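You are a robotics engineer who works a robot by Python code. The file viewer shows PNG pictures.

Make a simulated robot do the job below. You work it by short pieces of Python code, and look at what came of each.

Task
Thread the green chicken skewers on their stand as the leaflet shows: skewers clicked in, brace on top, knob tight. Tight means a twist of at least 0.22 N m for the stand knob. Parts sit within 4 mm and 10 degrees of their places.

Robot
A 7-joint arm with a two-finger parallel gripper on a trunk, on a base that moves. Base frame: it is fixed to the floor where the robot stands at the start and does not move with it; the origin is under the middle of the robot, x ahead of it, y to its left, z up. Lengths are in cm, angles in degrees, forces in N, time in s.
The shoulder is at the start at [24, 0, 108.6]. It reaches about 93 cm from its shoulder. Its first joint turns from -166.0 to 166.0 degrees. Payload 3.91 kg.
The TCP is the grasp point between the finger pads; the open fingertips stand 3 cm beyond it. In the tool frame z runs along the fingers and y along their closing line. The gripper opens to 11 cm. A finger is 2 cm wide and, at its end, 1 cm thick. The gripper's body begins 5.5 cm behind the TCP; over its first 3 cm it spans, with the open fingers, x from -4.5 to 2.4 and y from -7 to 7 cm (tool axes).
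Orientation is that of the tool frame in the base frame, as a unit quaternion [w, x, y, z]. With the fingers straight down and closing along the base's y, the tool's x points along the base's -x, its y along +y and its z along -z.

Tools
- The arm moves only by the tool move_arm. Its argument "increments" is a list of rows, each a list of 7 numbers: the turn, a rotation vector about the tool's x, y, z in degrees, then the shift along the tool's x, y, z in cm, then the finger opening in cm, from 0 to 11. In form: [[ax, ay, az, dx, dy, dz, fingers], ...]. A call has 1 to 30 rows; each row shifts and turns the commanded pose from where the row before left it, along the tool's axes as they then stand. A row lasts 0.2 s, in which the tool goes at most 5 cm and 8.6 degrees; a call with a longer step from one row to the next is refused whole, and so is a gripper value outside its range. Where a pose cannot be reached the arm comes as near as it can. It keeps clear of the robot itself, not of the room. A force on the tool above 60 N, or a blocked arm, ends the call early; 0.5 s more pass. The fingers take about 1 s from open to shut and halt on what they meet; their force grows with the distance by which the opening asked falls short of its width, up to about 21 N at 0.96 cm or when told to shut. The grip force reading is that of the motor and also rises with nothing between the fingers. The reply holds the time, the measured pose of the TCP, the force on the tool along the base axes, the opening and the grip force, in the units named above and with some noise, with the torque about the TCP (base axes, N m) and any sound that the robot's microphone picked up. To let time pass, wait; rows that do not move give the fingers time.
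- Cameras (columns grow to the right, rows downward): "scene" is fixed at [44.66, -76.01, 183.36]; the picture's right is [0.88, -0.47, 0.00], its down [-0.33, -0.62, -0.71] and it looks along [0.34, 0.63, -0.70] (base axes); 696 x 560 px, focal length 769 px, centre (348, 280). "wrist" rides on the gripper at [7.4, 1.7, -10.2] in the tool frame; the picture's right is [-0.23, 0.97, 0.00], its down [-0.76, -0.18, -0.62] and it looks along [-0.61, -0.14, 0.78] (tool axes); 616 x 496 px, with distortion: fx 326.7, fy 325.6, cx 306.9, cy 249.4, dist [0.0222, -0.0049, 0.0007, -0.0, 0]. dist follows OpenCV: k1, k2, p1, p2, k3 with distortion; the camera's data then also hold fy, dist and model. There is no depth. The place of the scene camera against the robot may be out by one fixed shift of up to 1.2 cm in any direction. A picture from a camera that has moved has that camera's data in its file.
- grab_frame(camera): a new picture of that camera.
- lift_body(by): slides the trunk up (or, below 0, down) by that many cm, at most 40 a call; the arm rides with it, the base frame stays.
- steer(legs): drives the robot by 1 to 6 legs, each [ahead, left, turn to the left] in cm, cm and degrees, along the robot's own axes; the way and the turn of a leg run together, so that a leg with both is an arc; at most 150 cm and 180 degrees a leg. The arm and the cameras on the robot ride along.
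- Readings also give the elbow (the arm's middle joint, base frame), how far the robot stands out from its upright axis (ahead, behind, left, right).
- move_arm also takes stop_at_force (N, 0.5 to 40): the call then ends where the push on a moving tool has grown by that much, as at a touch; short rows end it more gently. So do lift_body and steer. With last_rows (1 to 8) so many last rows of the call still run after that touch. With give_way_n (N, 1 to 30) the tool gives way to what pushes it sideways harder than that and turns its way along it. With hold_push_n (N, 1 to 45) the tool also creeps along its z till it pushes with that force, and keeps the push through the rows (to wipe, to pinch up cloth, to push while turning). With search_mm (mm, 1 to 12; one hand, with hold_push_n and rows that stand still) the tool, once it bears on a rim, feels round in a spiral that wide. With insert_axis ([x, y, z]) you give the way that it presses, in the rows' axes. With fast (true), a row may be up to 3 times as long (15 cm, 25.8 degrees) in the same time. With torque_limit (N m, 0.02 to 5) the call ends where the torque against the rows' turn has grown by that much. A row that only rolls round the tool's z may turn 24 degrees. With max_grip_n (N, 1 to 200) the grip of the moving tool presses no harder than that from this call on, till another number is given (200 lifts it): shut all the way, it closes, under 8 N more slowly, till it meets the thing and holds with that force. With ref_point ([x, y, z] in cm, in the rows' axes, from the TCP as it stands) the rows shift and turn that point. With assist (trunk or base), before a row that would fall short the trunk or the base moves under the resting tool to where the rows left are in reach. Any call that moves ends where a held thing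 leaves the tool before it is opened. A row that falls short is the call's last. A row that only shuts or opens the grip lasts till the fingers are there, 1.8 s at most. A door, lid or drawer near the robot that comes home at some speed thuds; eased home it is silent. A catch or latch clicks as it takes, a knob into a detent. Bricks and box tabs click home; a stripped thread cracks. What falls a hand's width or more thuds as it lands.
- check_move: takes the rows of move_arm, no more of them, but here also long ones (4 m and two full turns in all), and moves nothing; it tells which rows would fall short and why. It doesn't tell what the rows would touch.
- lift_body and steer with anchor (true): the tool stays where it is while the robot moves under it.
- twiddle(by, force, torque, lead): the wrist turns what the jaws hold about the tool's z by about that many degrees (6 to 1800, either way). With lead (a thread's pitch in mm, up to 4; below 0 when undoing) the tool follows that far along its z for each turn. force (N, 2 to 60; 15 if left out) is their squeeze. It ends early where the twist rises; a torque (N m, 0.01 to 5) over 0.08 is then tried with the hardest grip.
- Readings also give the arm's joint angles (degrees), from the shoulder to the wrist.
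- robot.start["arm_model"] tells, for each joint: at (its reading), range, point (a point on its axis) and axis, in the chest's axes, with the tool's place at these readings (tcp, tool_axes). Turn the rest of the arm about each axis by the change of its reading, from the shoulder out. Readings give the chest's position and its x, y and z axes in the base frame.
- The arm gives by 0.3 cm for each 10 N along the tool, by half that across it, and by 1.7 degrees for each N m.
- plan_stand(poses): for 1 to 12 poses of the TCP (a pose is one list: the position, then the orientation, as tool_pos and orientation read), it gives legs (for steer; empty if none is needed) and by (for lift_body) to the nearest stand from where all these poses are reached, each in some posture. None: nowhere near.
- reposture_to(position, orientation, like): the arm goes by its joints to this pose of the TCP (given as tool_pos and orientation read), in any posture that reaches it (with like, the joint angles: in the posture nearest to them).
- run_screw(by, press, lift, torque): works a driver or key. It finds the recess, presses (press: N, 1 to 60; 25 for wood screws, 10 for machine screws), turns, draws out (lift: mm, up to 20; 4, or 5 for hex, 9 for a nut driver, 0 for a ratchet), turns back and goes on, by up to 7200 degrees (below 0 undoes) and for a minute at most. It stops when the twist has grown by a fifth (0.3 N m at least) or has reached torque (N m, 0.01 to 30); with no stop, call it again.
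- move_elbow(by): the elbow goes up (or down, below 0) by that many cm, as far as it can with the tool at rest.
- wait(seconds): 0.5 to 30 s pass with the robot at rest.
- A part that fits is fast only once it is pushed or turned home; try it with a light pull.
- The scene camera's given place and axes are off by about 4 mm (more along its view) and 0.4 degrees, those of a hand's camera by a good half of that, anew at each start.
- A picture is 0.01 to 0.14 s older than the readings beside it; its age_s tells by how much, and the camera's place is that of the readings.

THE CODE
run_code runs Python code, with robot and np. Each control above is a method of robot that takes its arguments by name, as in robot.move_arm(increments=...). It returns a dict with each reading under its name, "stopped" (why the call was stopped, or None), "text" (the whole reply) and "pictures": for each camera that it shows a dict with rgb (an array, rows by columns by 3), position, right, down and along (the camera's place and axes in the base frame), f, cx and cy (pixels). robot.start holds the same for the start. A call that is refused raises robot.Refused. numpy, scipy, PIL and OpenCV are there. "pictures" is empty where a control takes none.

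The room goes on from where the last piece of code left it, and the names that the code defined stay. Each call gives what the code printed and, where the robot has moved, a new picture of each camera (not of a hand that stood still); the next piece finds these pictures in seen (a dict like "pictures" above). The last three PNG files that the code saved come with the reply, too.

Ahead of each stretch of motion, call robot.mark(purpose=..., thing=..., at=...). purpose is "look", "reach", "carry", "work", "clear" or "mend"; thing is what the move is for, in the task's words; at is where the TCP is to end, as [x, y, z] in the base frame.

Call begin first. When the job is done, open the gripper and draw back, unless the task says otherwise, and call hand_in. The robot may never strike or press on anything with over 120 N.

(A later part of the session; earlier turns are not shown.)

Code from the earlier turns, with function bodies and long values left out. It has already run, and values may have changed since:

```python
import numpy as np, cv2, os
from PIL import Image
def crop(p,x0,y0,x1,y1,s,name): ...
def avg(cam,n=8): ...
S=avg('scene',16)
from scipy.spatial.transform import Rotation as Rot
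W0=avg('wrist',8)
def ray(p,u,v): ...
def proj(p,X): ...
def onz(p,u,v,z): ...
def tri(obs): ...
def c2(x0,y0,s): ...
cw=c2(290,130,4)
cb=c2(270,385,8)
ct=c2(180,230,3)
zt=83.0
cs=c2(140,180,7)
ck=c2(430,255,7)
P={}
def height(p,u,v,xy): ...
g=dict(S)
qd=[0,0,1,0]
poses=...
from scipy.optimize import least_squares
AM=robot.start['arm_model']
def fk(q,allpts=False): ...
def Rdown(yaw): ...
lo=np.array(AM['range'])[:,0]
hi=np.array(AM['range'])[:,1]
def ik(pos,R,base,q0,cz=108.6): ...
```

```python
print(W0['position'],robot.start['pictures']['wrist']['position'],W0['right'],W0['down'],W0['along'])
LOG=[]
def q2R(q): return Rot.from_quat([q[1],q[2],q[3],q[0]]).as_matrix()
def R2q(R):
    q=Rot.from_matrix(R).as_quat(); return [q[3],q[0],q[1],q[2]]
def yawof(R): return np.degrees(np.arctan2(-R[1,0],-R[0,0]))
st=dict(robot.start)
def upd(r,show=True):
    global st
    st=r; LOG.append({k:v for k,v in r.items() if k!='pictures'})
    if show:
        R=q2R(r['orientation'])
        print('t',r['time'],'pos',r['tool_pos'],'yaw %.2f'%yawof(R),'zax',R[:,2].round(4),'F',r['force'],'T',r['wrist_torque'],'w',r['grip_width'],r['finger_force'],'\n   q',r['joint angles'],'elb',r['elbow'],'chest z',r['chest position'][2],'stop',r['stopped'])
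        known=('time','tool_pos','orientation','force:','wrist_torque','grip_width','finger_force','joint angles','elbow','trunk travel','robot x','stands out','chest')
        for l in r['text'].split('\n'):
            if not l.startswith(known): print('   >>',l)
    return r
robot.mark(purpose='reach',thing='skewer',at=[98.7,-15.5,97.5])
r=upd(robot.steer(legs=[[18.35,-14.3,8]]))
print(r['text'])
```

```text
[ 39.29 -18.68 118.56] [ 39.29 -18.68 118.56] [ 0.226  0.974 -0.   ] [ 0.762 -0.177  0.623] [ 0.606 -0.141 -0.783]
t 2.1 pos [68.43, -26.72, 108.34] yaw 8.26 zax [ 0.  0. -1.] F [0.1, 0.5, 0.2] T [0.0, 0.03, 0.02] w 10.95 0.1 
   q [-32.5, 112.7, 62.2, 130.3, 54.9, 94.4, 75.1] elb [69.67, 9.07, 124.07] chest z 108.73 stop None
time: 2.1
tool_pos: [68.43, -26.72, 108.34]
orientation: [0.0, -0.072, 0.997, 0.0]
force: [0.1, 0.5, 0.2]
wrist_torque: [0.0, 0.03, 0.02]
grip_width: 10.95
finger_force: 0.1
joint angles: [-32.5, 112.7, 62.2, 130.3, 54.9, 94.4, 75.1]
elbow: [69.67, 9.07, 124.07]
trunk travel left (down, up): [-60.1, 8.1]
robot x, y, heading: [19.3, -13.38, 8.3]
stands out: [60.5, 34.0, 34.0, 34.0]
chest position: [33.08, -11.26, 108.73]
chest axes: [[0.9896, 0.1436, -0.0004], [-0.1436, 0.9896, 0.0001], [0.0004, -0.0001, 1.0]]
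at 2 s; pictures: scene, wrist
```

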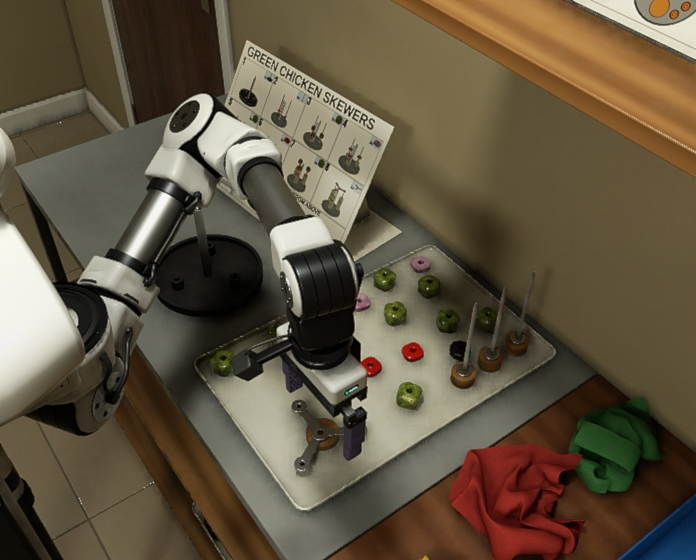

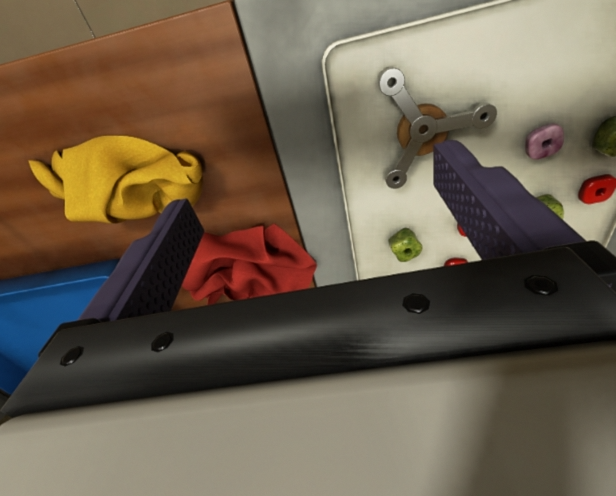

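```python
from scipy.spatial.transform import Slerp
VIEWS={}
W0['tool']=(np.array(robot.start['tool_pos']),q2R(robot.start['orientation'])); VIEWS['w0']=W0
def snap(name,n=4):
    p=avg('wrist',n); p['tool']=(np.array(st['tool_pos']),q2R(st['orientation'])); p['grip']=st['grip_width']; VIEWS[name]=p; return p
W1=snap('w1')
def camT(p): return np.array(p['position']),np.c_[p['right'],p['down'],p['along']]
for p in (W0,W1):
    c,Rc=camT(p); t,R=p['tool']; print(R.T@(c-t)); print(R.T@Rc)
GRIP=11.0
def cur(): return np.array(st['tool_pos'],float),q2R(st['orientation'])
def blend(pts,rad):
    pts=[np.array(p,float) for p in pts]; out=[pts[0]]
    for i in range(1,len(pts)-1):
        a,b,c=pts[i-1],pts[i],pts[i+1]; la=np.linalg.norm(b-a); lc=np.linalg.norm(c-b)
        r=rad[i-1] if hasattr(rad,'__len__') else rad
        ra=min(r,la*(0.5 if i>1 else 0.95)); rc=min(r,lc*(0.5 if i<len(pts)-2 else 0.95))
        p0=b+(a-b)/max(la,1e-9)*ra; p2=b+(c-b)/max(lc,1e-9)*rc
        for t in np.linspace(0,1,15): out.append((1-t)**2*p0+2*t*(1-t)*b+t*t*p2)
    out.append(pts[-1]); return np.array(out)
def mkrows(way,R1=None,grip=None,rad=5,v=4.4,acc=1.6,vend=None,rspan=(0,1),gspan=(0,1),w=8.0,start=None,g0=None):
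    p0,R0=cur() if start is None else start
    g0=GRIP if g0 is None else g0
    if R1 is None: R1=R0
    if grip is None: grip=g0
    C=blend([p0]+list(way),rad); s=np.r_[0,np.cumsum(np.linalg.norm(np.diff(C,axis=0),axis=1))]; L=max(s[-1],1e-6)
    rv=Rot.from_matrix(R0.T@R1).as_rotvec(); ang=np.degrees(np.linalg.norm(rv))
    ss=np.linspace(0,L,400); vv=np.minimum(v,np.minimum(np.sqrt(2*acc*ss+.3**2),np.sqrt(2*acc*(L-ss)+.3**2)))
    if ang>1e-3:
        m=(ss/L>=rspan[0]-.03)&(ss/L<=rspan[1]+.03); vv[m]=np.minimum(vv[m],w*L*(rspan[1]-rspan[0])/ang)
    tt=np.r_[0,np.cumsum(np.diff(ss)/(0.5*(vv[1:]+vv[:-1])))]; n=max(1,int(np.ceil(tt[-1])))
    sk=np.interp(np.linspace(0,tt[-1],n+1)[1:],tt,ss); rows=[]; p,R=p0,R0; tr=[]
    for x in sk:
        pn=np.array([np.interp(x,s,C[:,j]) for j in range(3)])
        fr=np.clip((x/L-rspan[0])/(rspan[1]-rspan[0]),0,1); fg=np.clip((x/L-gspan[0])/(gspan[1]-gspan[0]),0,1)
        Rn=R0@Rot.from_rotvec(rv*fr).as_matrix()
        rows.append([float(z) for z in np.r_[np.degrees(Rot.from_matrix(R.T@Rn).as_rotvec()),R.T@(pn-p),g0+(grip-g0)*fg]]); p,R=pn,Rn; tr.append(pn)
    return rows
def run(rows,show=True,**kw):
    global GRIP
    r=robot.move_arm(increments=rows,**kw); GRIP=rows[-1][6]; return upd(r,show)
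def go(way,R1=None,grip=None,kw={},show=True,**k):
    rows=mkrows(way,R1,grip,**k); assert len(rows)<=30,len(rows)
    return run(rows,show,**kw)
rows=mkrows([[95,-16.1,105.5]],Rdown(15),4.0); print(np.round(rows,2))
print(robot.check_move(increments=rows)['text'])
```

```text
[  7.48    1.71  -10.193]
[[-0.226 -0.762 -0.606]
 [ 0.974 -0.178 -0.139]
 [-0.002 -0.622  0.783]]
[  7.528   1.669 -10.17 ]
[[-0.227 -0.761 -0.607]
 [ 0.974 -0.177 -0.142]
 [ 0.001 -0.624  0.782]]
[[ 0.    0.   -0.25 -1.05  0.25  0.11 10.74]
 [ 0.    0.   -0.62 -2.57  0.61  0.26 10.09]
 [ 0.    0.   -0.96 -3.97  0.89  0.4   9.09]
 [ 0.    0.   -1.02 -4.25  0.88  0.43  8.03]
 [ 0.    0.   -1.02 -4.27  0.8   0.43  6.97]
 [ 0.    0.   -1.02 -4.28  0.73  0.43  5.91]
 [ 0.    0.   -0.96 -4.03  0.61  0.4   4.91]
 [ 0.    0.   -0.62 -2.62  0.35  0.26  4.26]
 [ 0.    0.   -0.25 -1.07  0.13  0.11  4.  ]]
every row is in reach
at 2 s; pictures: scene, wrist
```

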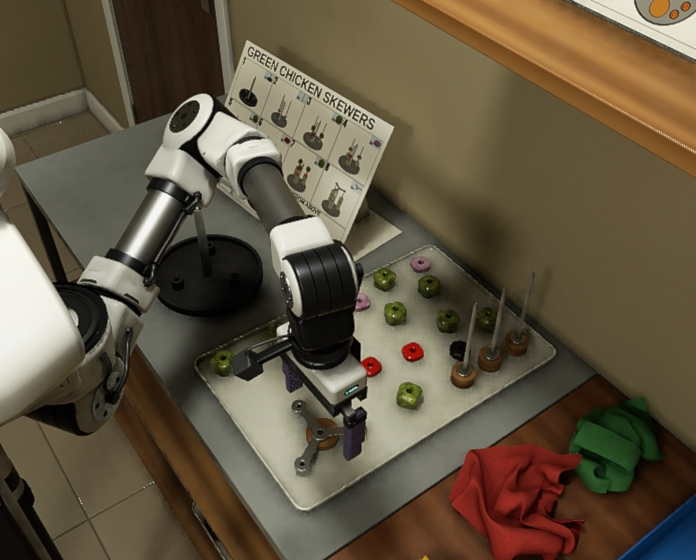

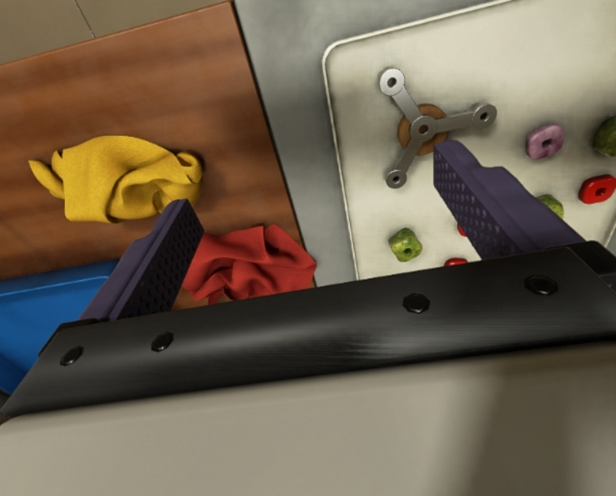

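```python
robot.mark(purpose='reach',thing='skewer',at=[98.7,-15.5,97.3])
r=run(rows)
W2=snap('w2')
c,Rc=camT(W2); t,R=W2['tool']; print(R.T@(c-t)); print(R.T@Rc)
crop(W2,150,0,616,300,3,'a.png')
```

```text
t 4.2 pos [95.02, -16.06, 105.45] yaw 14.82 zax [ 0.001 -0.006 -1.   ] F [-0.6, -0.4, 0.0] T [0.01, -0.01, 0.0] w 4.0 0.0 
   q [-32.7, 103.8, 77.7, 91.8, 75.3, 101.3, 111.3] elb [71.55, 10.14, 117.96] chest z 108.74 stop None
   >> joints allow a turn about the tool's z of: [60.0, -290.0]
[  7.317   1.677 -10.164]
[[-0.225 -0.763 -0.606]
 [ 0.974 -0.178 -0.139]
 [-0.002 -0.622  0.783]]
at 4 s; pictures: scene, wrist, a.png
```

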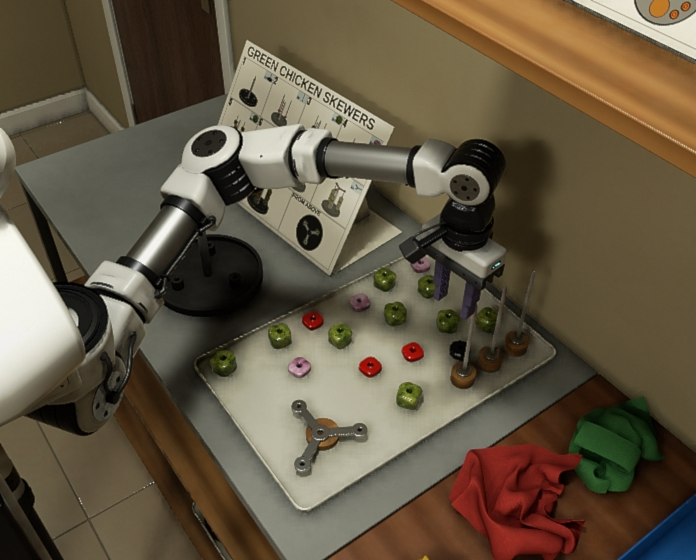

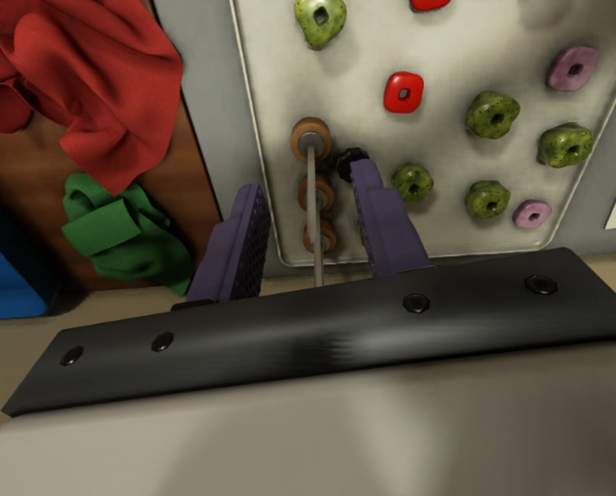

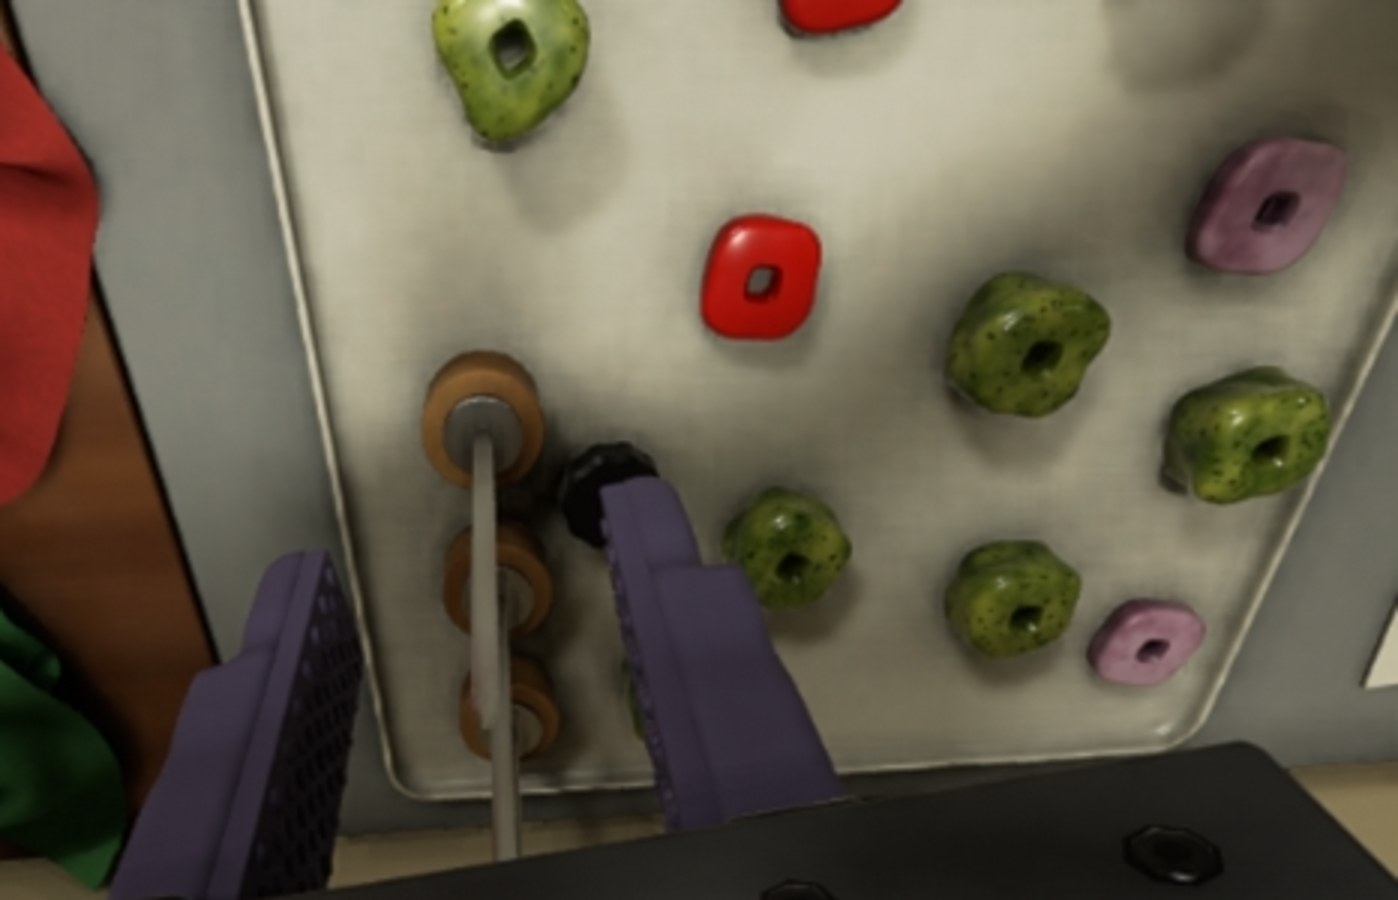

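```python
from PIL import ImageDraw
def tile(p,u,v,h=16,s=8,gam=0.7,marks=(),label=''):
    x0,y0=int(round(u-h)),int(round(v-h))
    im=p.get('rgbf',p['rgb']).astype(np.float32)
    M=np.array([[s,0,-x0*s+(s-1)/2],[0,s,-y0*s+(s-1)/2]],float)
    t=cv2.warpAffine(im,M,(int(2*h*s),int(2*h*s)),flags=cv2.INTER_CUBIC)
    t=(255*np.clip(t/255,0,1)**gam).astype(np.uint8); I=Image.fromarray(t); d=ImageDraw.Draw(I)
    for m in marks:
        m=np.atleast_2d(m); q=[((a-x0)*s,(b-y0)*s) for a,b in m]
        if len(q)==1:
            X,Y=q[0]; d.line([X-4,Y,X+4,Y],fill=(0,255,255)); d.line([X,Y-4,X,Y+4],fill=(0,255,255))
        else:
            for X,Y in q: d.ellipse([X-.8,Y-.8,X+.8,Y+.8],fill=(0,255,255))
    d.text((2,2),f'{label} {x0},{y0}',fill=(255,255,0)); return I
def mosaic(ts,n,name):
    w,h=ts[0].size; I=Image.new('RGB',(w*n,h*((len(ts)+n-1)//n)))
    for i,t in enumerate(ts): I.paste(t,((i%n)*w,(i//n)*h))
    I.save(name)
VIEWS['S']=S
OBS={}
def ob(view,name,uv): OBS[(view,name)]=np.array(uv,float)
for n,(X,Y) in dict(g1=(130,384),g2=(298,303),g3=(479,301),g4=(615,134),g5=(646,236),g6=(747,156),g7=(805,259),g8=(921,254),g9=(688,482),o1=(358,405),o2=(539,211),o3=(722,97),r1=(398,265),r2=(571,404),r3=(699,360)).items(): ob('S',n,ct(X,Y))
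for n,(X,Y) in dict(b0=(403,375),b1=(230,163),b2=(718,352),b3=(257,626)).items(): ob('S',n,cb(X,Y))
for n,(X,Y) in dict(s1=(240,803),s2=(432,690),s3=(615,578),t1=(325,335),t2=(530,218),t3=(730,113),knob=(211,648)).items(): ob('S',n,ck(X,Y))
for n,(X,Y) in dict(h1=(258,696),h2=(662,678),h3=(485,456),ptop=(390,133)).items(): ob('S',n,cs(X,Y))
c3=c2(150,0,3)
for n,(X,Y) in dict(g9=(512,48),r3=(762,283),g5=(1043,354),o2=(1277,210),g4=(1271,449),g6=(1026,618),o3=(1153,651),g7=(792,567),s1=(482,433),t1=(487,728)).items(): ob('w2',n,c3(X,Y))
for n,uv in dict(b3=(392.5,81.5),b0=(424,128.5),b1=(484.5,116),b2=(396,179),o1=(547,143.5),r1=(600,190),g9=(407,249)).items(): ob('w1',n,uv)
ob('w0','b3',cw(265,496)); ob('w0','b1',cw(556,530)); ob('w0','g1',cw(1047,303))
def showobs(view,name,h=14,s=8,n=6):
    mosaic([tile(VIEWS[v],*uv,h=h,s=s,marks=[uv],label=v+' '+k) for (v,k),uv in OBS.items() if v in view],n,name)
showobs(['S'],'a.png'); showobs(['w0','w1','w2'],'b.png',h=16)
tile(W2,313,190,h=70,s=8,gam=0.6).save('c.png')
```

```text
at 4 s; pictures: a.png, b.png, c.png
```

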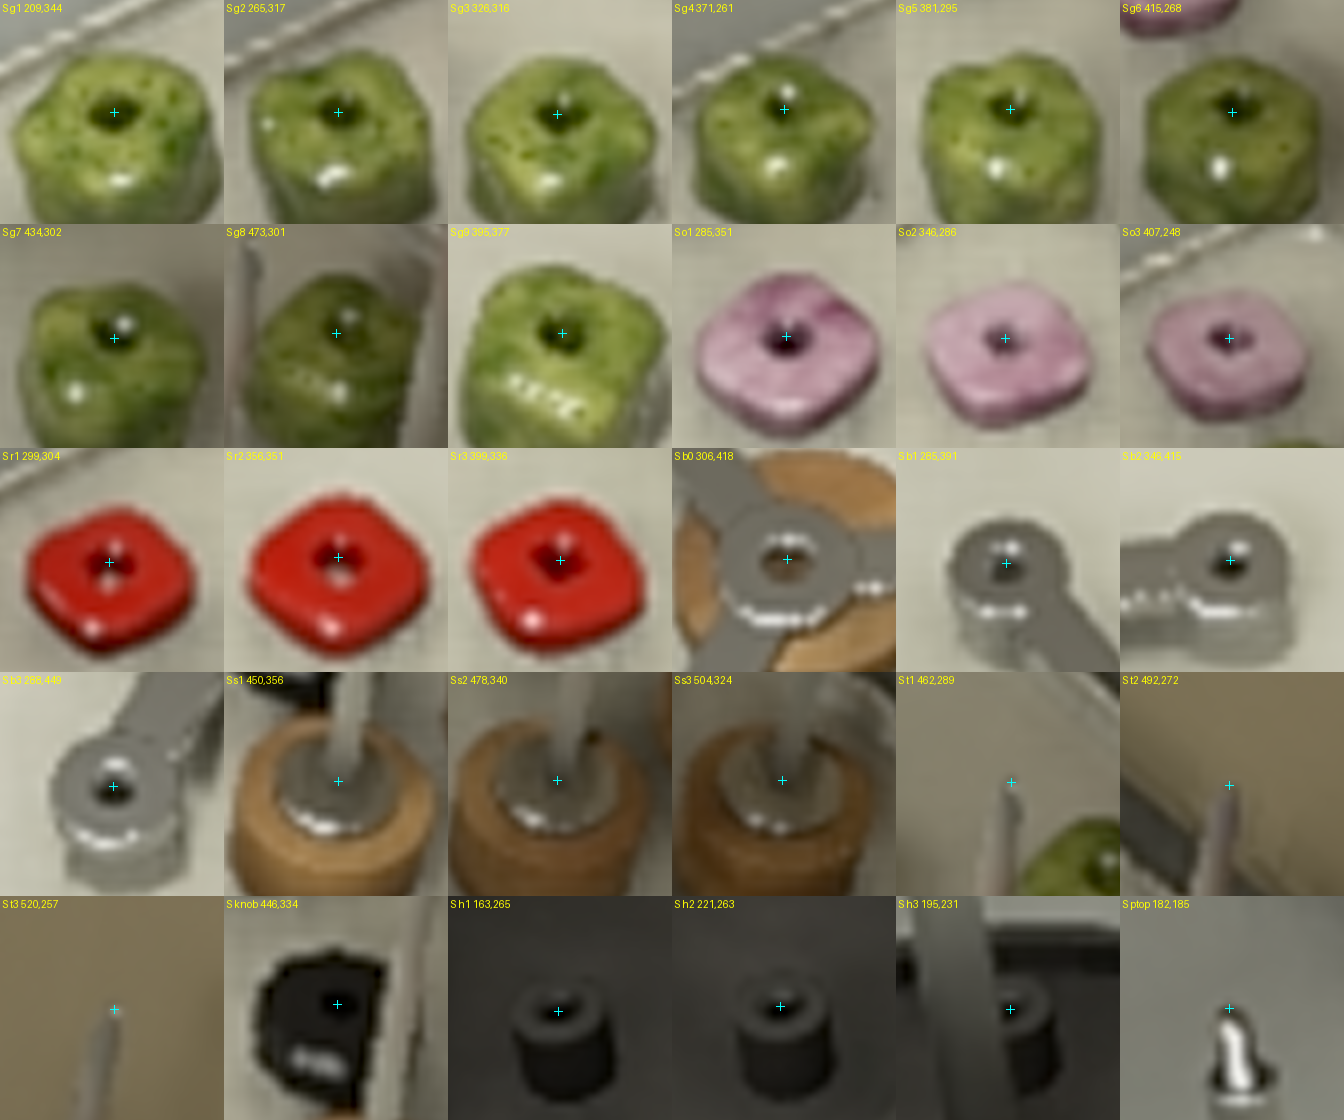

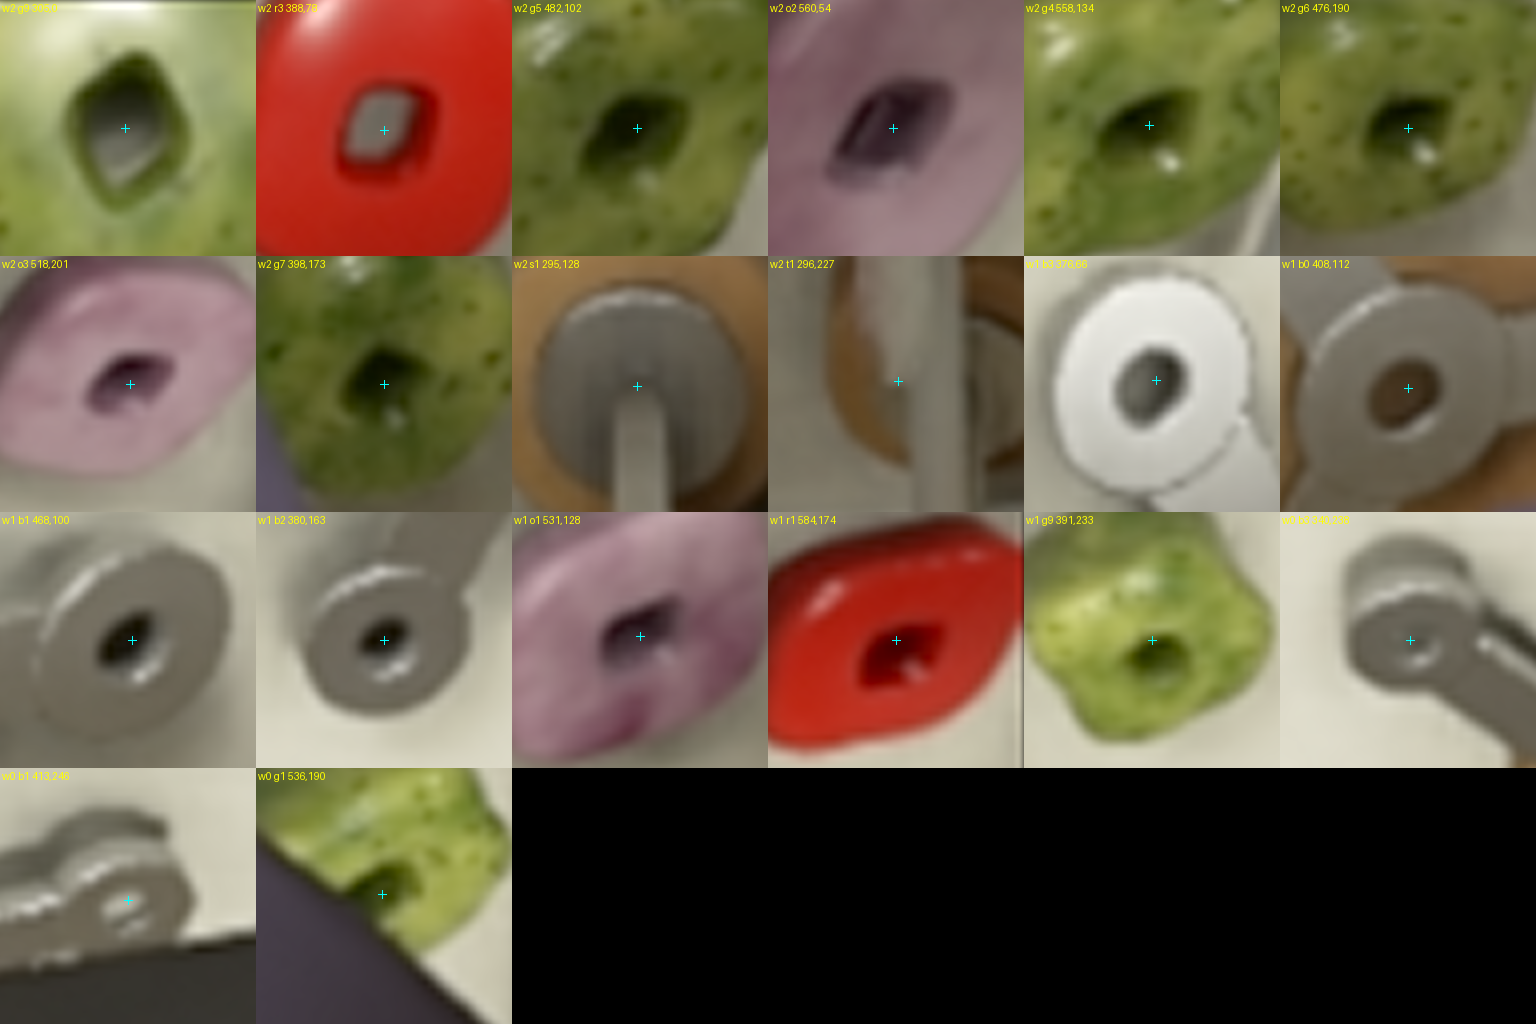

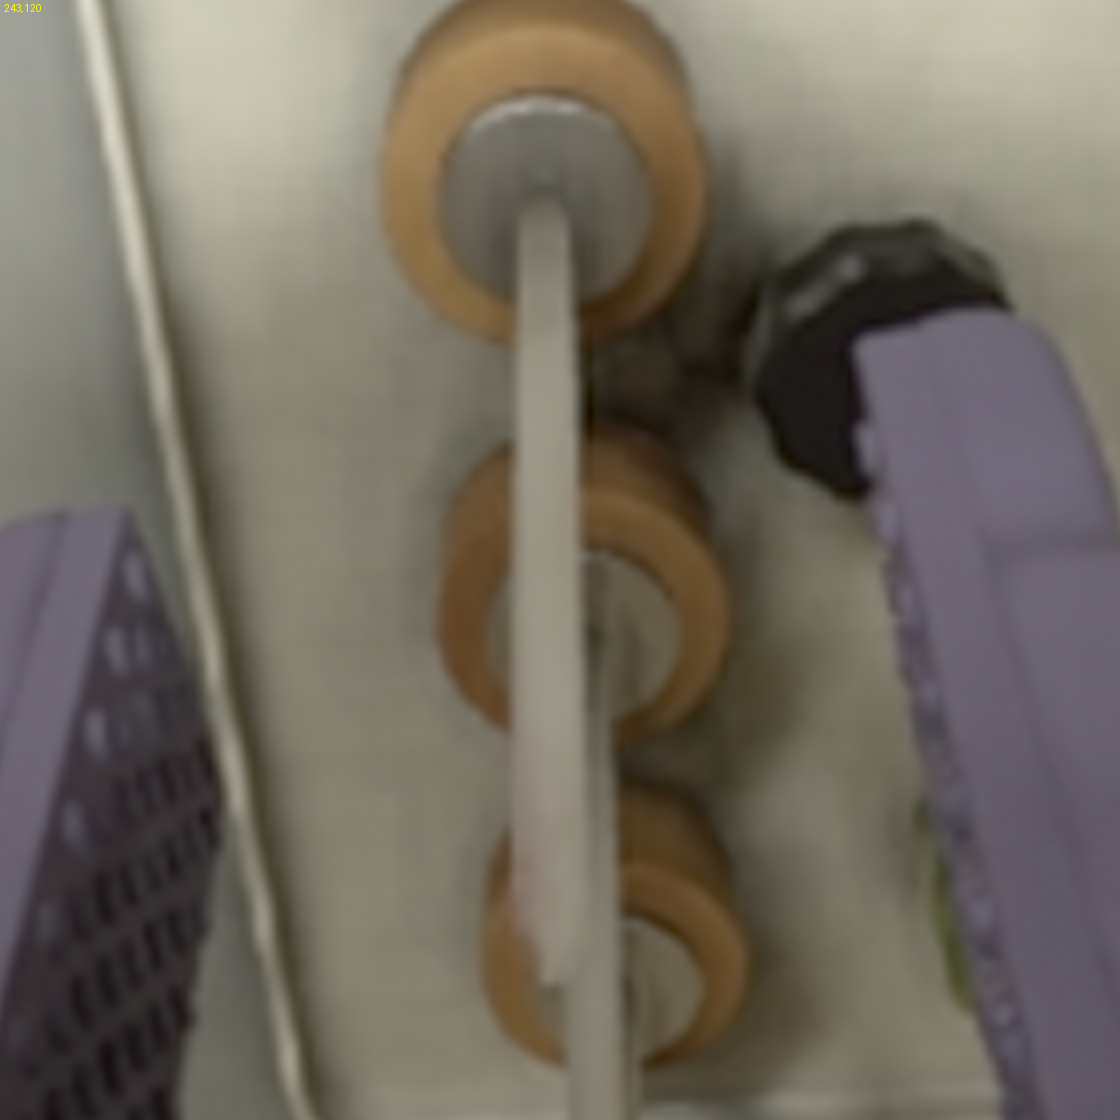

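```python
for k,d in {('w2','g9'):(.3,.5),('w2','r3'):(.5,.5),('w2','g5'):(0,1.2),('w2','o2'):(-.4,.7),('w2','g4'):(0,1.2),('w2','g6'):(0,1),('w2','o3'):(0,.5),('w2','g7'):(.2,.7),('w2','s1'):(.5,1.4),('w2','t1'):(0,.3),
 ('w1','b3'):(-.6,.7),('w1','b0'):(-.4,1.1),('w1','b1'):(0,1),('w1','b2'):(.2,1),('w1','o1'):(0,.7),('w1','r1'):(.8,2.2),('w1','g9'):(.6,2.7),('w0','b3'):(.4,.6),('w0','b1'):(0,1.5),('S','g8'):(.8,-.6),('S','g7'):(0,-.5),('S','g4'):(0,-.4),('S','t1'):(-.2,.3)}.items(): OBS[k]=OBS[k]+d
CAL=np.zeros(12)
def corr(p,cal=None):
    cal=CAL if cal is None else cal
    k=cal[6:12] if 'dist' in p else cal[:6]
    c,Rc=camT(p); U,_,Vt=np.linalg.svd(Rc); Rc=U@Vt
    q=dict(p); q['position']=c+Rc@k[:3]; R2=Rc@Rot.from_rotvec(np.radians(k[3:])).as_matrix()
    q['right'],q['down'],q['along']=R2.T; return q
for i in '123': P['t'+i]=np.r_[P['s'+i][:2],101.4]
P['ptop']=np.array([70.95,27.56,101.3])
SIG={}
EXTRA=[]
def ba(show=True):
    global CAL
    names=sorted({n for v,n in OBS}); idx={n:12+3*i for i,n in enumerate(names)}
    x0=np.r_[CAL,np.concatenate([P[n] for n in names])]
    def f(x,rep=False):
        cams={v:corr(VIEWS[v],x[:12]) for v in {v for v,n in OBS}}; X={n:x[idx[n]:idx[n]+3] for n in names}; res=[]
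        for (v,n),uv in OBS.items():
            e=proj(cams[v],X[n])-uv; sg=SIG.get((v,n),(0.35 if v[0]=='S' else 0.7)*(2 if n[0]=='g' else 1)); res+=list(e/sg)
            if rep and np.linalg.norm(e)>1.5*sg: print('  res',v,n,e)
        res+=list(x[:3]/0.8)+list(x[3:6]/0.4)+list(x[6:9]/np.array([.15,.15,.25]))+list(x[9:12]/0.2)
        for grp,sg in ((['g%d'%i for i in range(1,10)],.12),(['o1','o2','o3'],.04),(['r1','r2','r3'],.04),(['b0','b1','b2','b3'],.05),(['s1','s2','s3'],.02),(['t1','t2','t3'],.03),(['h1','h2','h3'],.02)):
            z=np.array([X[n][2] for n in grp]); res+=list((z-z.mean())/sg)
        for i in '123': res+=list((X['s'+i][:2]-X['t'+i][:2])/0.15)
        res+=list(((X['h1']+X['h2']+X['h3'])[:2]/3-X['ptop'][:2])/0.03)
        res+=[(X['h1'][2]-X['s1'][2]+0.8)/1.0,(X['knob'][2]-X['s1'][2]+1)/1.0]
        for e in EXTRA: res+=list(np.atleast_1d(e(X,x)))
        return np.array(res)
    s=least_squares(f,x0,loss='soft_l1',f_scale=2); f(s.x,show); CAL=s.x[:12]
    cov=np.linalg.pinv(s.jac.T@s.jac); sd=np.sqrt(np.diag(cov))
    for n in names: P[n]=s.x[idx[n]:idx[n]+3]
    if show:
        print('CAL',CAL,'\nsd ',sd[:12],'cost',s.cost,len(s.fun))
        for n in names: print(n,P[n],sd[idx[n]:idx[n]+3].round(2))
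ba()
# finger tips in the wrist picture
def toolproj(p,pts):
    t,R=p['tool']; return proj(corr(p),np.atleast_2d(pts)@R.T+t)
print(toolproj(W2,[[1,-2,3],[1,2,3],[-1,-2,3],[-1,2,3],[1,2,0],[1,-2,0]]))
print('seen', 243+132/8,120+508/8, 243+853/8,120+342/8)
```

```text
CAL [-0.147  0.919  0.208  0.032  0.283 -0.284 -0.011  0.054  0.031  0.138
 -0.089  0.129] 
sd  [0.38  0.427 0.333 0.2   0.155 0.143 0.146 0.15  0.237 0.188 0.151 0.146] cost 5.870599652820499 150
b0 [ 73.374 -15.004  83.73 ] [0.21 0.19 0.28]
b1 [72.637 -8.978 83.729] [0.21 0.19 0.28]
b2 [ 78.949 -17.374  83.73 ] [0.21 0.19 0.28]
b3 [ 68.523 -18.639  83.733] [0.21 0.19 0.28]
g1 [65.584  4.882 84.645] [0.25 0.25 0.31]
g2 [76.198  5.972 84.635] [0.26 0.3  0.32]
g3 [85.345  1.285 84.635] [0.26 0.28 0.32]
g4 [99.127  9.599 84.637] [0.25 0.27 0.32]
g5 [96.356  1.226 84.633] [0.24 0.24 0.32]
g6 [105.334   4.163  84.628] [0.28 0.26 0.32]
g7 [103.644  -4.613  84.639] [0.26 0.23 0.32]
g8 [109.95   -7.476  84.635] [0.3  0.27 0.32]
g9 [ 89.147 -15.25   84.626] [0.22 0.19 0.29]
h1 [65.254 27.324 83.496] [0.33 1.1  1.04]
h2 [74.878 22.992 83.496] [0.4  1.05 1.04]
h3 [73.929 33.432 83.496] [0.4  1.16 1.04]
knob [102.114 -10.698  83.296] [0.63 0.69 1.04]
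o1 [76.478 -1.17  83.037] [0.23 0.26 0.37]
o2 [92.591  7.241 83.036] [0.22 0.27 0.37]
o3 [107.691  10.669  83.036] [0.27 0.29 0.37]
ptop [71.355 27.916 99.585] [0.37 1.1  0.88]
r1 [83.145  7.277 83.036] [0.24 0.25 0.32]
r2 [86.939 -6.606 83.036] [0.24 0.23 0.32]
r3 [94.882 -7.211 83.036] [0.22 0.19 0.32]
s1 [ 99.42  -15.632  84.296] [0.23 0.18 0.29]
s2 [105.453 -14.905  84.294] [0.25 0.19 0.29]
s3 [111.466 -14.131  84.296] [0.25 0.19 0.29]
t1 [ 99.421 -15.656 100.007] [0.23 0.16 0.26]
t2 [105.483 -14.822 100.011] [0.25 0.19 0.26]
t3 [111.448 -14.187 100.006] [0.25 0.19 0.26]
[[258.717 188.621]
 [347.344 169.502]
 [271.83  224.704]
 [353.875 208.438]
 [355.607 205.216]
 [249.65  226.345]]
seen 259.5 183.5 349.625 162.75
at 4 s; pictures: none, as the robot has not moved
```

```python
ts=[]
for p,w in ((W1,10.95),(W2,4.0)):
    for sy in (-1,1):
        pts=toolproj(p,[[1,sy*w/2,3],[-1,sy*w/2,3],[1,sy*w/2,0],[-1,sy*w/2,0]]); c=pts[:2].mean(0)
        ts.append(tile(p,c[0],c[1]+10,h=45,s=7,gam=0.55,marks=list(pts)))
mosaic(ts,2,'a.png')
```

```text
at 4 s; pictures: a.png
```

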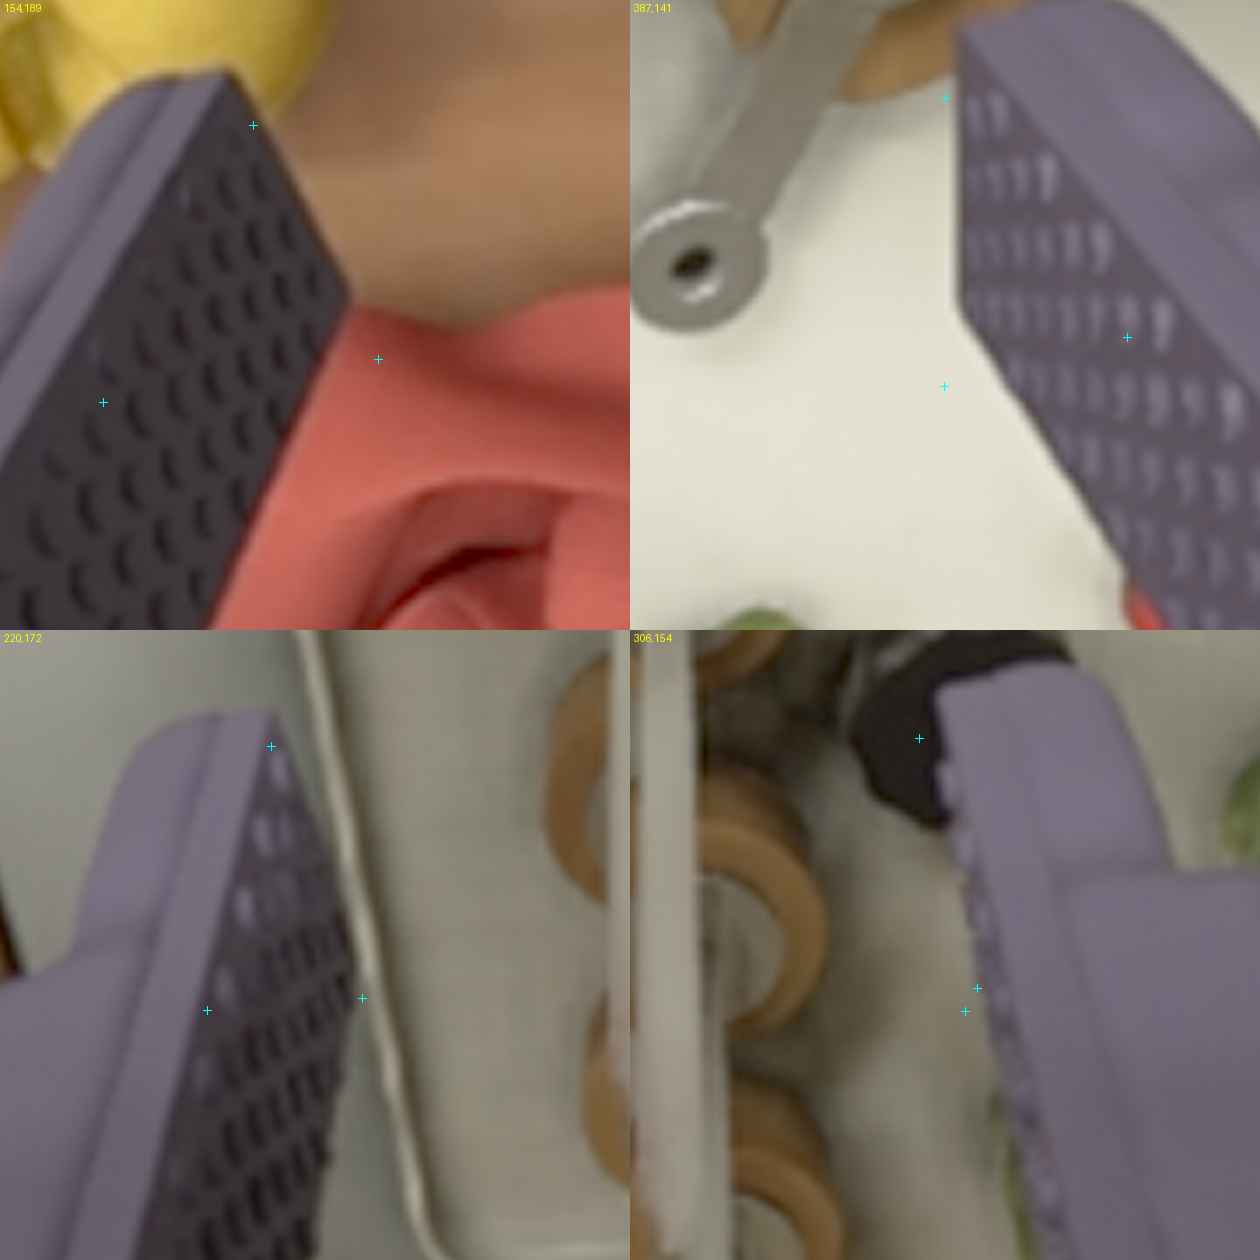

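```python
RM=np.mean([p['tool'][1].T@camT(p)[1] for p in (W0,W1,W2)],0); U,_,Vt=np.linalg.svd(RM); RM=U@Vt
TM=np.array([7.42,1.69,-10.18])
def handcam(cal=None):
    q=dict(W2); q['position']=TM; q['right'],q['down'],q['along']=RM.T; return corr(q,cal)
FO=[(10.95,-1,1,(154+228/7,189+67/7)),(10.95,-1,-1,(154+351/7,189+297/7)),(10.95,1,1,(387+(957-630)/7,141+35/7)),(10.95,1,-1,(387+(957-630)/7,141+308/7)),
    (4.0,-1,1,(220+272/7,172+(709-630)/7)),(4.0,-1,-1,(220+357/7,172+(958-630)/7)),(4.0,1,1,(306+(938-630)/7,154+(689-630)/7))]
def ff(x):
    hc=handcam(); return np.concatenate([proj(hc,[x[0]+sx*x[3],x[1]+sy*(w/2+x[4]),x[2]])-uv for w,sy,sx,uv in FO])
s=least_squares(ff,[0,0,3,1,0]); print(s.x,s.fun)
for i in range(4):
    r=robot.grab_frame(camera='wrist'); print(r['pictures']['wrist']['position'],r['pictures']['wrist']['along'].tolist(),r['pictures']['wrist']['age_s'])
for k in ('w0','w1','w2'): print(VIEWS[k]['tool'][0], camT(VIEWS[k])[0]-camT(VIEWS[k])[1]@RM.T@TM)
print(seen['wrist']['position'],LOG[-1])
```

```text
[0.326 0.094 3.126 0.952 0.065] [ 0.164  0.323 -0.035  0.198  0.081 -1.149 -0.264  0.395 -0.279  0.062
  0.152 -0.683  0.175  0.894]
[ 87.51 -16.25 115.61] [0.622, 0.0163, -0.7828] 0.09
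[ 87.51 -16.25 115.61] [0.622, 0.0163, -0.7828] 0.09
[ 87.51 -16.25 115.61] [0.622, 0.0163, -0.7828] 0.09
[ 87.51 -16.25 115.61] [0.622, 0.0163, -0.7828] 0.09
[ 46.77 -20.41 108.37] [ 46.707 -20.382 108.379]
[ 68.43 -26.72 108.34] [ 68.339 -26.782 108.341]
[ 95.02 -16.06 105.45] [ 95.113 -16.03  105.427]
[ 87.51 -16.25 115.61] {'stopped': None, 'text': "time: 4.2\ntool_pos: [95.02, -16.06, 105.45]\norientation: [0.0, -0.129, 0.992, -0.003]\nforce: [-0.6, -0.4, 0.0]\nwrist_torque: [0.01, -0.01, 0.0]\ngrip_width: 4.0\nfinger_force: 0.0\njoint angles: [-32.7, 103.8, 77.7, 91.8, 75.3, 101.3, 111.3]\nelbow: [71.55, 10.14, 117.96]\njoints allow a turn about the tool's z of: [60.0, -290.0]\ntrunk travel left (down, up): [-60.1, 8.1]\nrobot x, y, heading: [19.34, -13.41, 8.3]\nstands out: [79.5, 34.0, 34.0, 34.0]\nchest position: [33.1, -11.28, 108.74]\nchest axes: [[0.9896, 0.1438, -0.0001], [-0.1438, 0.9896, 0.0], [0.0001, 0.0, 1.0]]", 'time': 4.2, 'tool_pos': [95.02, -16.06, 105.45], 'orientation': [0.0, -0.129, 0.992, -0.003], 'force': [-0.6, -0.4, 0.0], 'wrist_torque': [0.01, -0.01, 0.0], 'grip_width': 4.0, 'finger_force': 0.0, 'joint angles': [-32.7, 103.8, 77.7, 91.8, 75.3, 101.3, 111.3], 'elbow': [71.55, 10.14, 117.96], "joints allow a turn about the tool's z of": [60.0, -290.0], 'trunk travel left (down, up)': [-60.1, 8.1], 'robot x, y, heading': [19.34, -13.41, 8.3], 'stands out': [79.5, 34.0, 34.0, 34.0], 'chest position': [33.1, -11.28, 108.74], 'chest axes': [[0.9896, 0.1438, -0.0001], [-0.1438, 0.9896, 0.0], [0.0001, 0.0, 1.0]]}
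at 4 s; pictures: none, as the robot has not moved
```

```python
def fingres(X,x):
    hc=handcam(x[:12]); 
    def ff(y): return np.concatenate([proj(hc,[y[0]+sx*.952,y[1]+sy*(w/2+.065),y[2]])-uv for w,sy,sx,uv in FO])
    y=np.array([0,0,3.]); r0=ff(y); J=np.array([(ff(y+1e-3*e)-r0)/1e-3 for e in np.eye(3)]).T
    sg=np.array([.15,.03,.12]); A=np.vstack([J/.8,np.diag(1/sg)]); b=np.r_[-r0/.8,0,0,0]; d=np.linalg.lstsq(A,b,rcond=None)[0]
    global FOFF; FOFF=y+d
    return A@d-b
EXTRA.append(fingres)
def fuse(p):
    if 'raw' not in p: p['raw']=camT(p)
    c,Rc=p['raw']; t,R=p['tool']; p['position']=0.5*c+0.5*(t+Rc@RM.T@TM); return p
for k in ('w0','w1','w2'): fuse(VIEWS[k])
_snap=snap
def snap(name,n=4):
    p=_snap(name,n); c,Rc=camT(p); print('  cam-derived tool minus reading',(c-Rc@RM.T@TM-p['tool'][0]).round(2)); return fuse(p)
ba(); print(FOFF)
```

```text
CAL [ 0.092  0.862  0.41   0.044  0.262 -0.333 -0.057  0.246  0.087  0.074
 -0.077  0.067] 
sd  [0.354 0.405 0.272 0.19  0.152 0.138 0.056 0.125 0.124 0.174 0.141 0.116] cost 8.635414674862822 167
b0 [ 73.599 -15.065  83.864] [0.16 0.1  0.21]
b1 [72.854 -9.059 83.863] [0.16 0.11 0.2 ]
b2 [ 79.165 -17.424  83.865] [0.16 0.1  0.2 ]
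b3 [ 68.757 -18.704  83.868] [0.16 0.09 0.2 ]
g1 [65.787  4.747 84.794] [0.21 0.2  0.25]
g2 [76.386  5.843 84.792] [0.21 0.25 0.26]
g3 [85.517  1.179 84.792] [0.22 0.24 0.26]
g4 [99.255  9.485 84.796] [0.2  0.23 0.26]
g5 [96.497  1.128 84.792] [0.19 0.18 0.26]
g6 [105.457   4.072  84.786] [0.24 0.21 0.26]
g7 [103.779  -4.686  84.797] [0.22 0.17 0.26]
g8 [110.074  -7.532  84.792] [0.25 0.23 0.26]
g9 [ 89.321 -15.315  84.789] [0.17 0.11 0.22]
h1 [65.448 27.119 83.665] [0.3  1.09 1.02]
h2 [75.052 22.811 83.665] [0.37 1.04 1.02]
h3 [74.096 33.223 83.665] [0.37 1.15 1.02]
knob [102.254 -10.762  83.465] [0.61 0.67 1.02]
o1 [76.666 -1.291 83.221] [0.19 0.21 0.32]
o2 [92.729  7.104 83.221] [0.17 0.23 0.31]
o3 [107.789  10.546  83.22 ] [0.23 0.25 0.32]
ptop [71.532 27.718 99.711] [0.34 1.09 0.86]
r1 [83.309  7.142 83.218] [0.2  0.2  0.26]
r2 [87.105 -6.706 83.218] [0.18 0.17 0.26]
r3 [95.029 -7.3   83.218] [0.17 0.12 0.25]
s1 [ 99.567 -15.689  84.465] [0.17 0.08 0.22]
s2 [105.587 -14.956  84.463] [0.19 0.11 0.22]
s3 [111.587 -14.177  84.465] [0.2  0.12 0.22]
t1 [ 99.564 -15.707 100.129] [0.18 0.06 0.19]
t2 [105.616 -14.868 100.134] [0.19 0.11 0.2 ]
t3 [111.568 -14.228 100.128] [0.2  0.11 0.2 ]
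[0.14  0.003 3.044]
at 4 s; pictures: none, as the robot has not moved
```

```python
r=go([[99.65,-15.69,95.9]],Rdown(15),2.2,v=3.5)
W3=snap('w3')
c=corr(W3)
line=np.array([np.r_[P['s1'][:2],z] for z in np.linspace(84.5,100.1,12)])
tile(W3,310,190,h=110,s=5,gam=.7,marks=[proj(c,line)]+[proj(c,P[k]) for k in ('s2','s3','knob','g7','g8')]).save('a.png')
```

```text
t 6.2 pos [99.52, -15.59, 95.92] yaw 15.06 zax [-0.003  0.004 -1.   ] F [-0.3, -0.1, 0.3] T [0.01, 0.02, -0.05] w 2.16 0.1 
   q [-29.4, 97.0, 85.9, 86.3, 83.2, 94.7, 115.7] elb [73.4, 9.36, 113.14] chest z 108.74 stop None
   >> joints allow a turn about the tool's z of: [50.0, -290.0]
  cam-derived tool minus reading [-0.18  0.04  0.02]
at 6 s; pictures: scene, wrist, a.png
```

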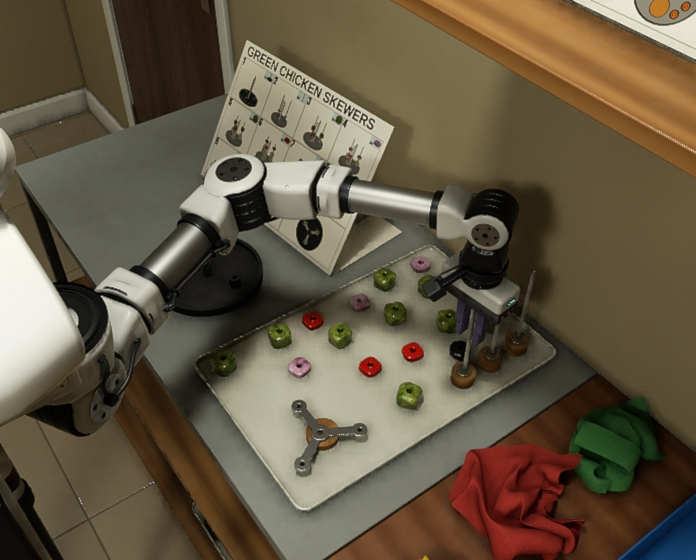

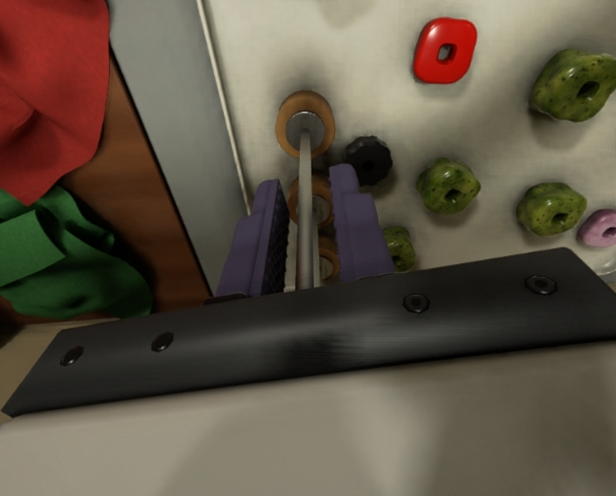

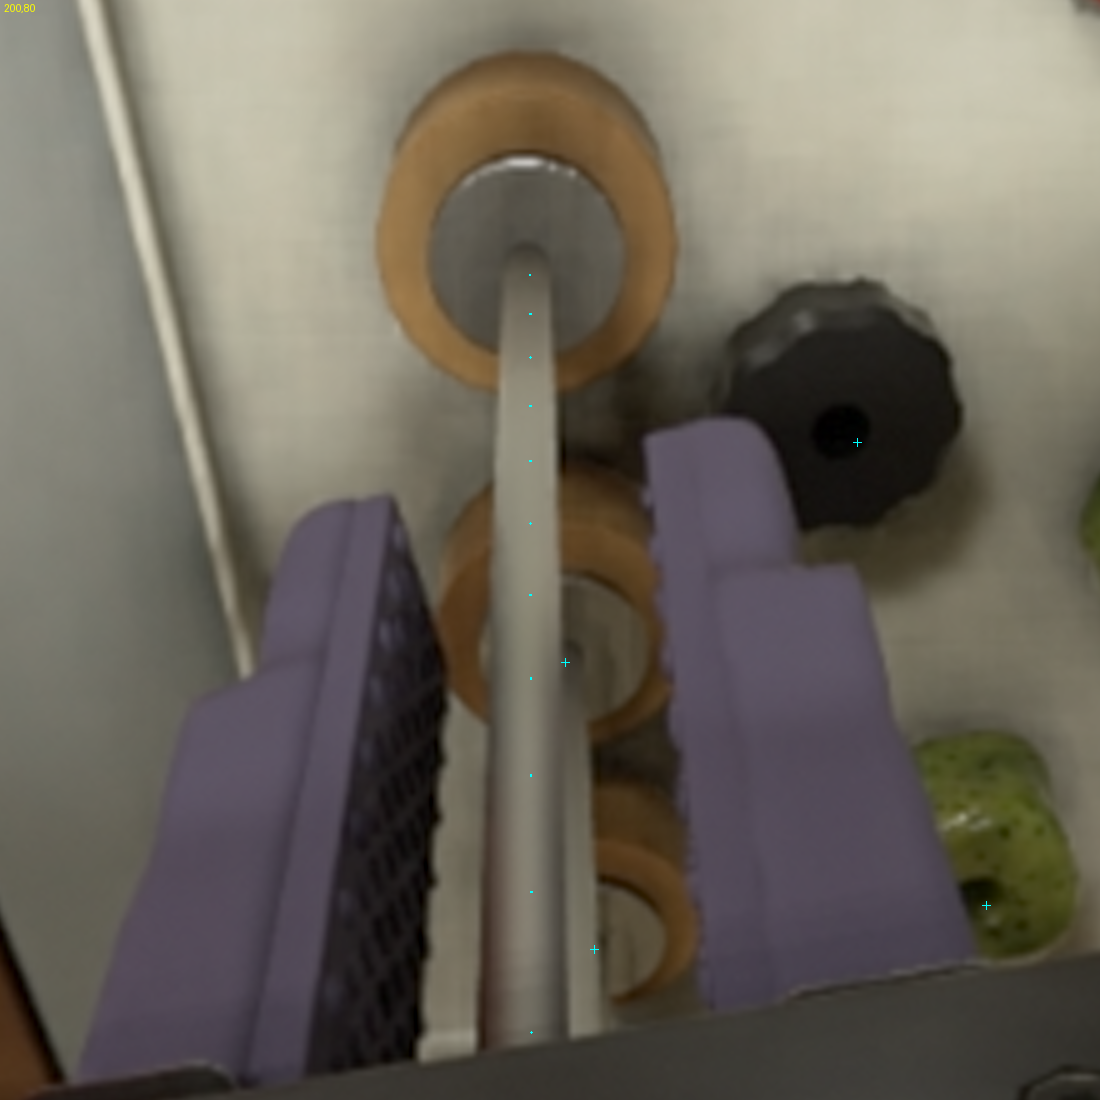

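```python
def fkw(l):
    p,R=fk(l['joint angles']); Rc=np.array(l['chest axes']).T; return np.array(l['chest position'])+Rc@p,Rc@R
for l,k in zip([robot.start]+LOG,['w0','w1','w2','w3']):
    p,R=fkw(l); c,Rc=VIEWS[k]['raw']; Rt=Rc@RM.T
    print(k,'fk',p,R[:,2],'read',l['tool_pos'],q2R(l['orientation'])[:,2],'cam',c-Rt@TM,Rt[:,2])
ob('w3','s1',(200+527/5,80+257/5)); ob('w3','knob',(200+841/5,80+431/5))
c=corr(W3)
for k in ('r3','g7','g5','g6','o3'): ob('w3',k,proj(c,P[k]))
showobs(['w3'],'a.png',h=24,s=7,n=4)
hc=handcam()
# skewer centre line in the tool frame (x=0.1 plane)
def onx(p,u,v,x):
    o,d=ray(p,u,v); return o+d*(x-o[0])/d[0]
for X,Y in [(527,257),(527,450),(526,650),(524,850),(522,1030)]: print(onx(hc,200+X/5,80+Y/5,0.0))
```

```text
w0 fk [ 46.721 -20.386 108.356] [-0.001 -0.001 -1.   ] read [46.77, -20.41, 108.37] [ 0.    -0.002 -1.   ] cam [ 46.707 -20.382 108.379] [-0.    -0.001 -1.   ]
w1 fk [ 68.394 -26.775 108.47 ] [-0.001 -0.002 -1.   ] read [68.43, -26.72, 108.34] [ 0.  0. -1.] cam [ 68.339 -26.782 108.341] [ 0.001 -0.002 -1.   ]
w2 fk [ 94.983 -16.051 105.585] [-0.001 -0.005 -1.   ] read [95.02, -16.06, 105.45] [ 0.001 -0.006 -1.   ] cam [ 95.113 -16.03  105.427] [-0.    -0.005 -1.   ]
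w3 fk [ 99.444 -15.608  96.118] [-0.003  0.002 -1.   ] read [99.52, -15.59, 95.92] [-0.003  0.004 -1.   ] cam [ 99.341 -15.552  95.939] [-0.001  0.002 -1.   ]
[ 0.    -0.195 11.818]
[-0.    -0.176  5.807]
[ 0.    -0.173  1.802]
[ 0.    -0.177 -0.968]
[ 0.    -0.182 -2.818]
at 6 s; pictures: a.png
```

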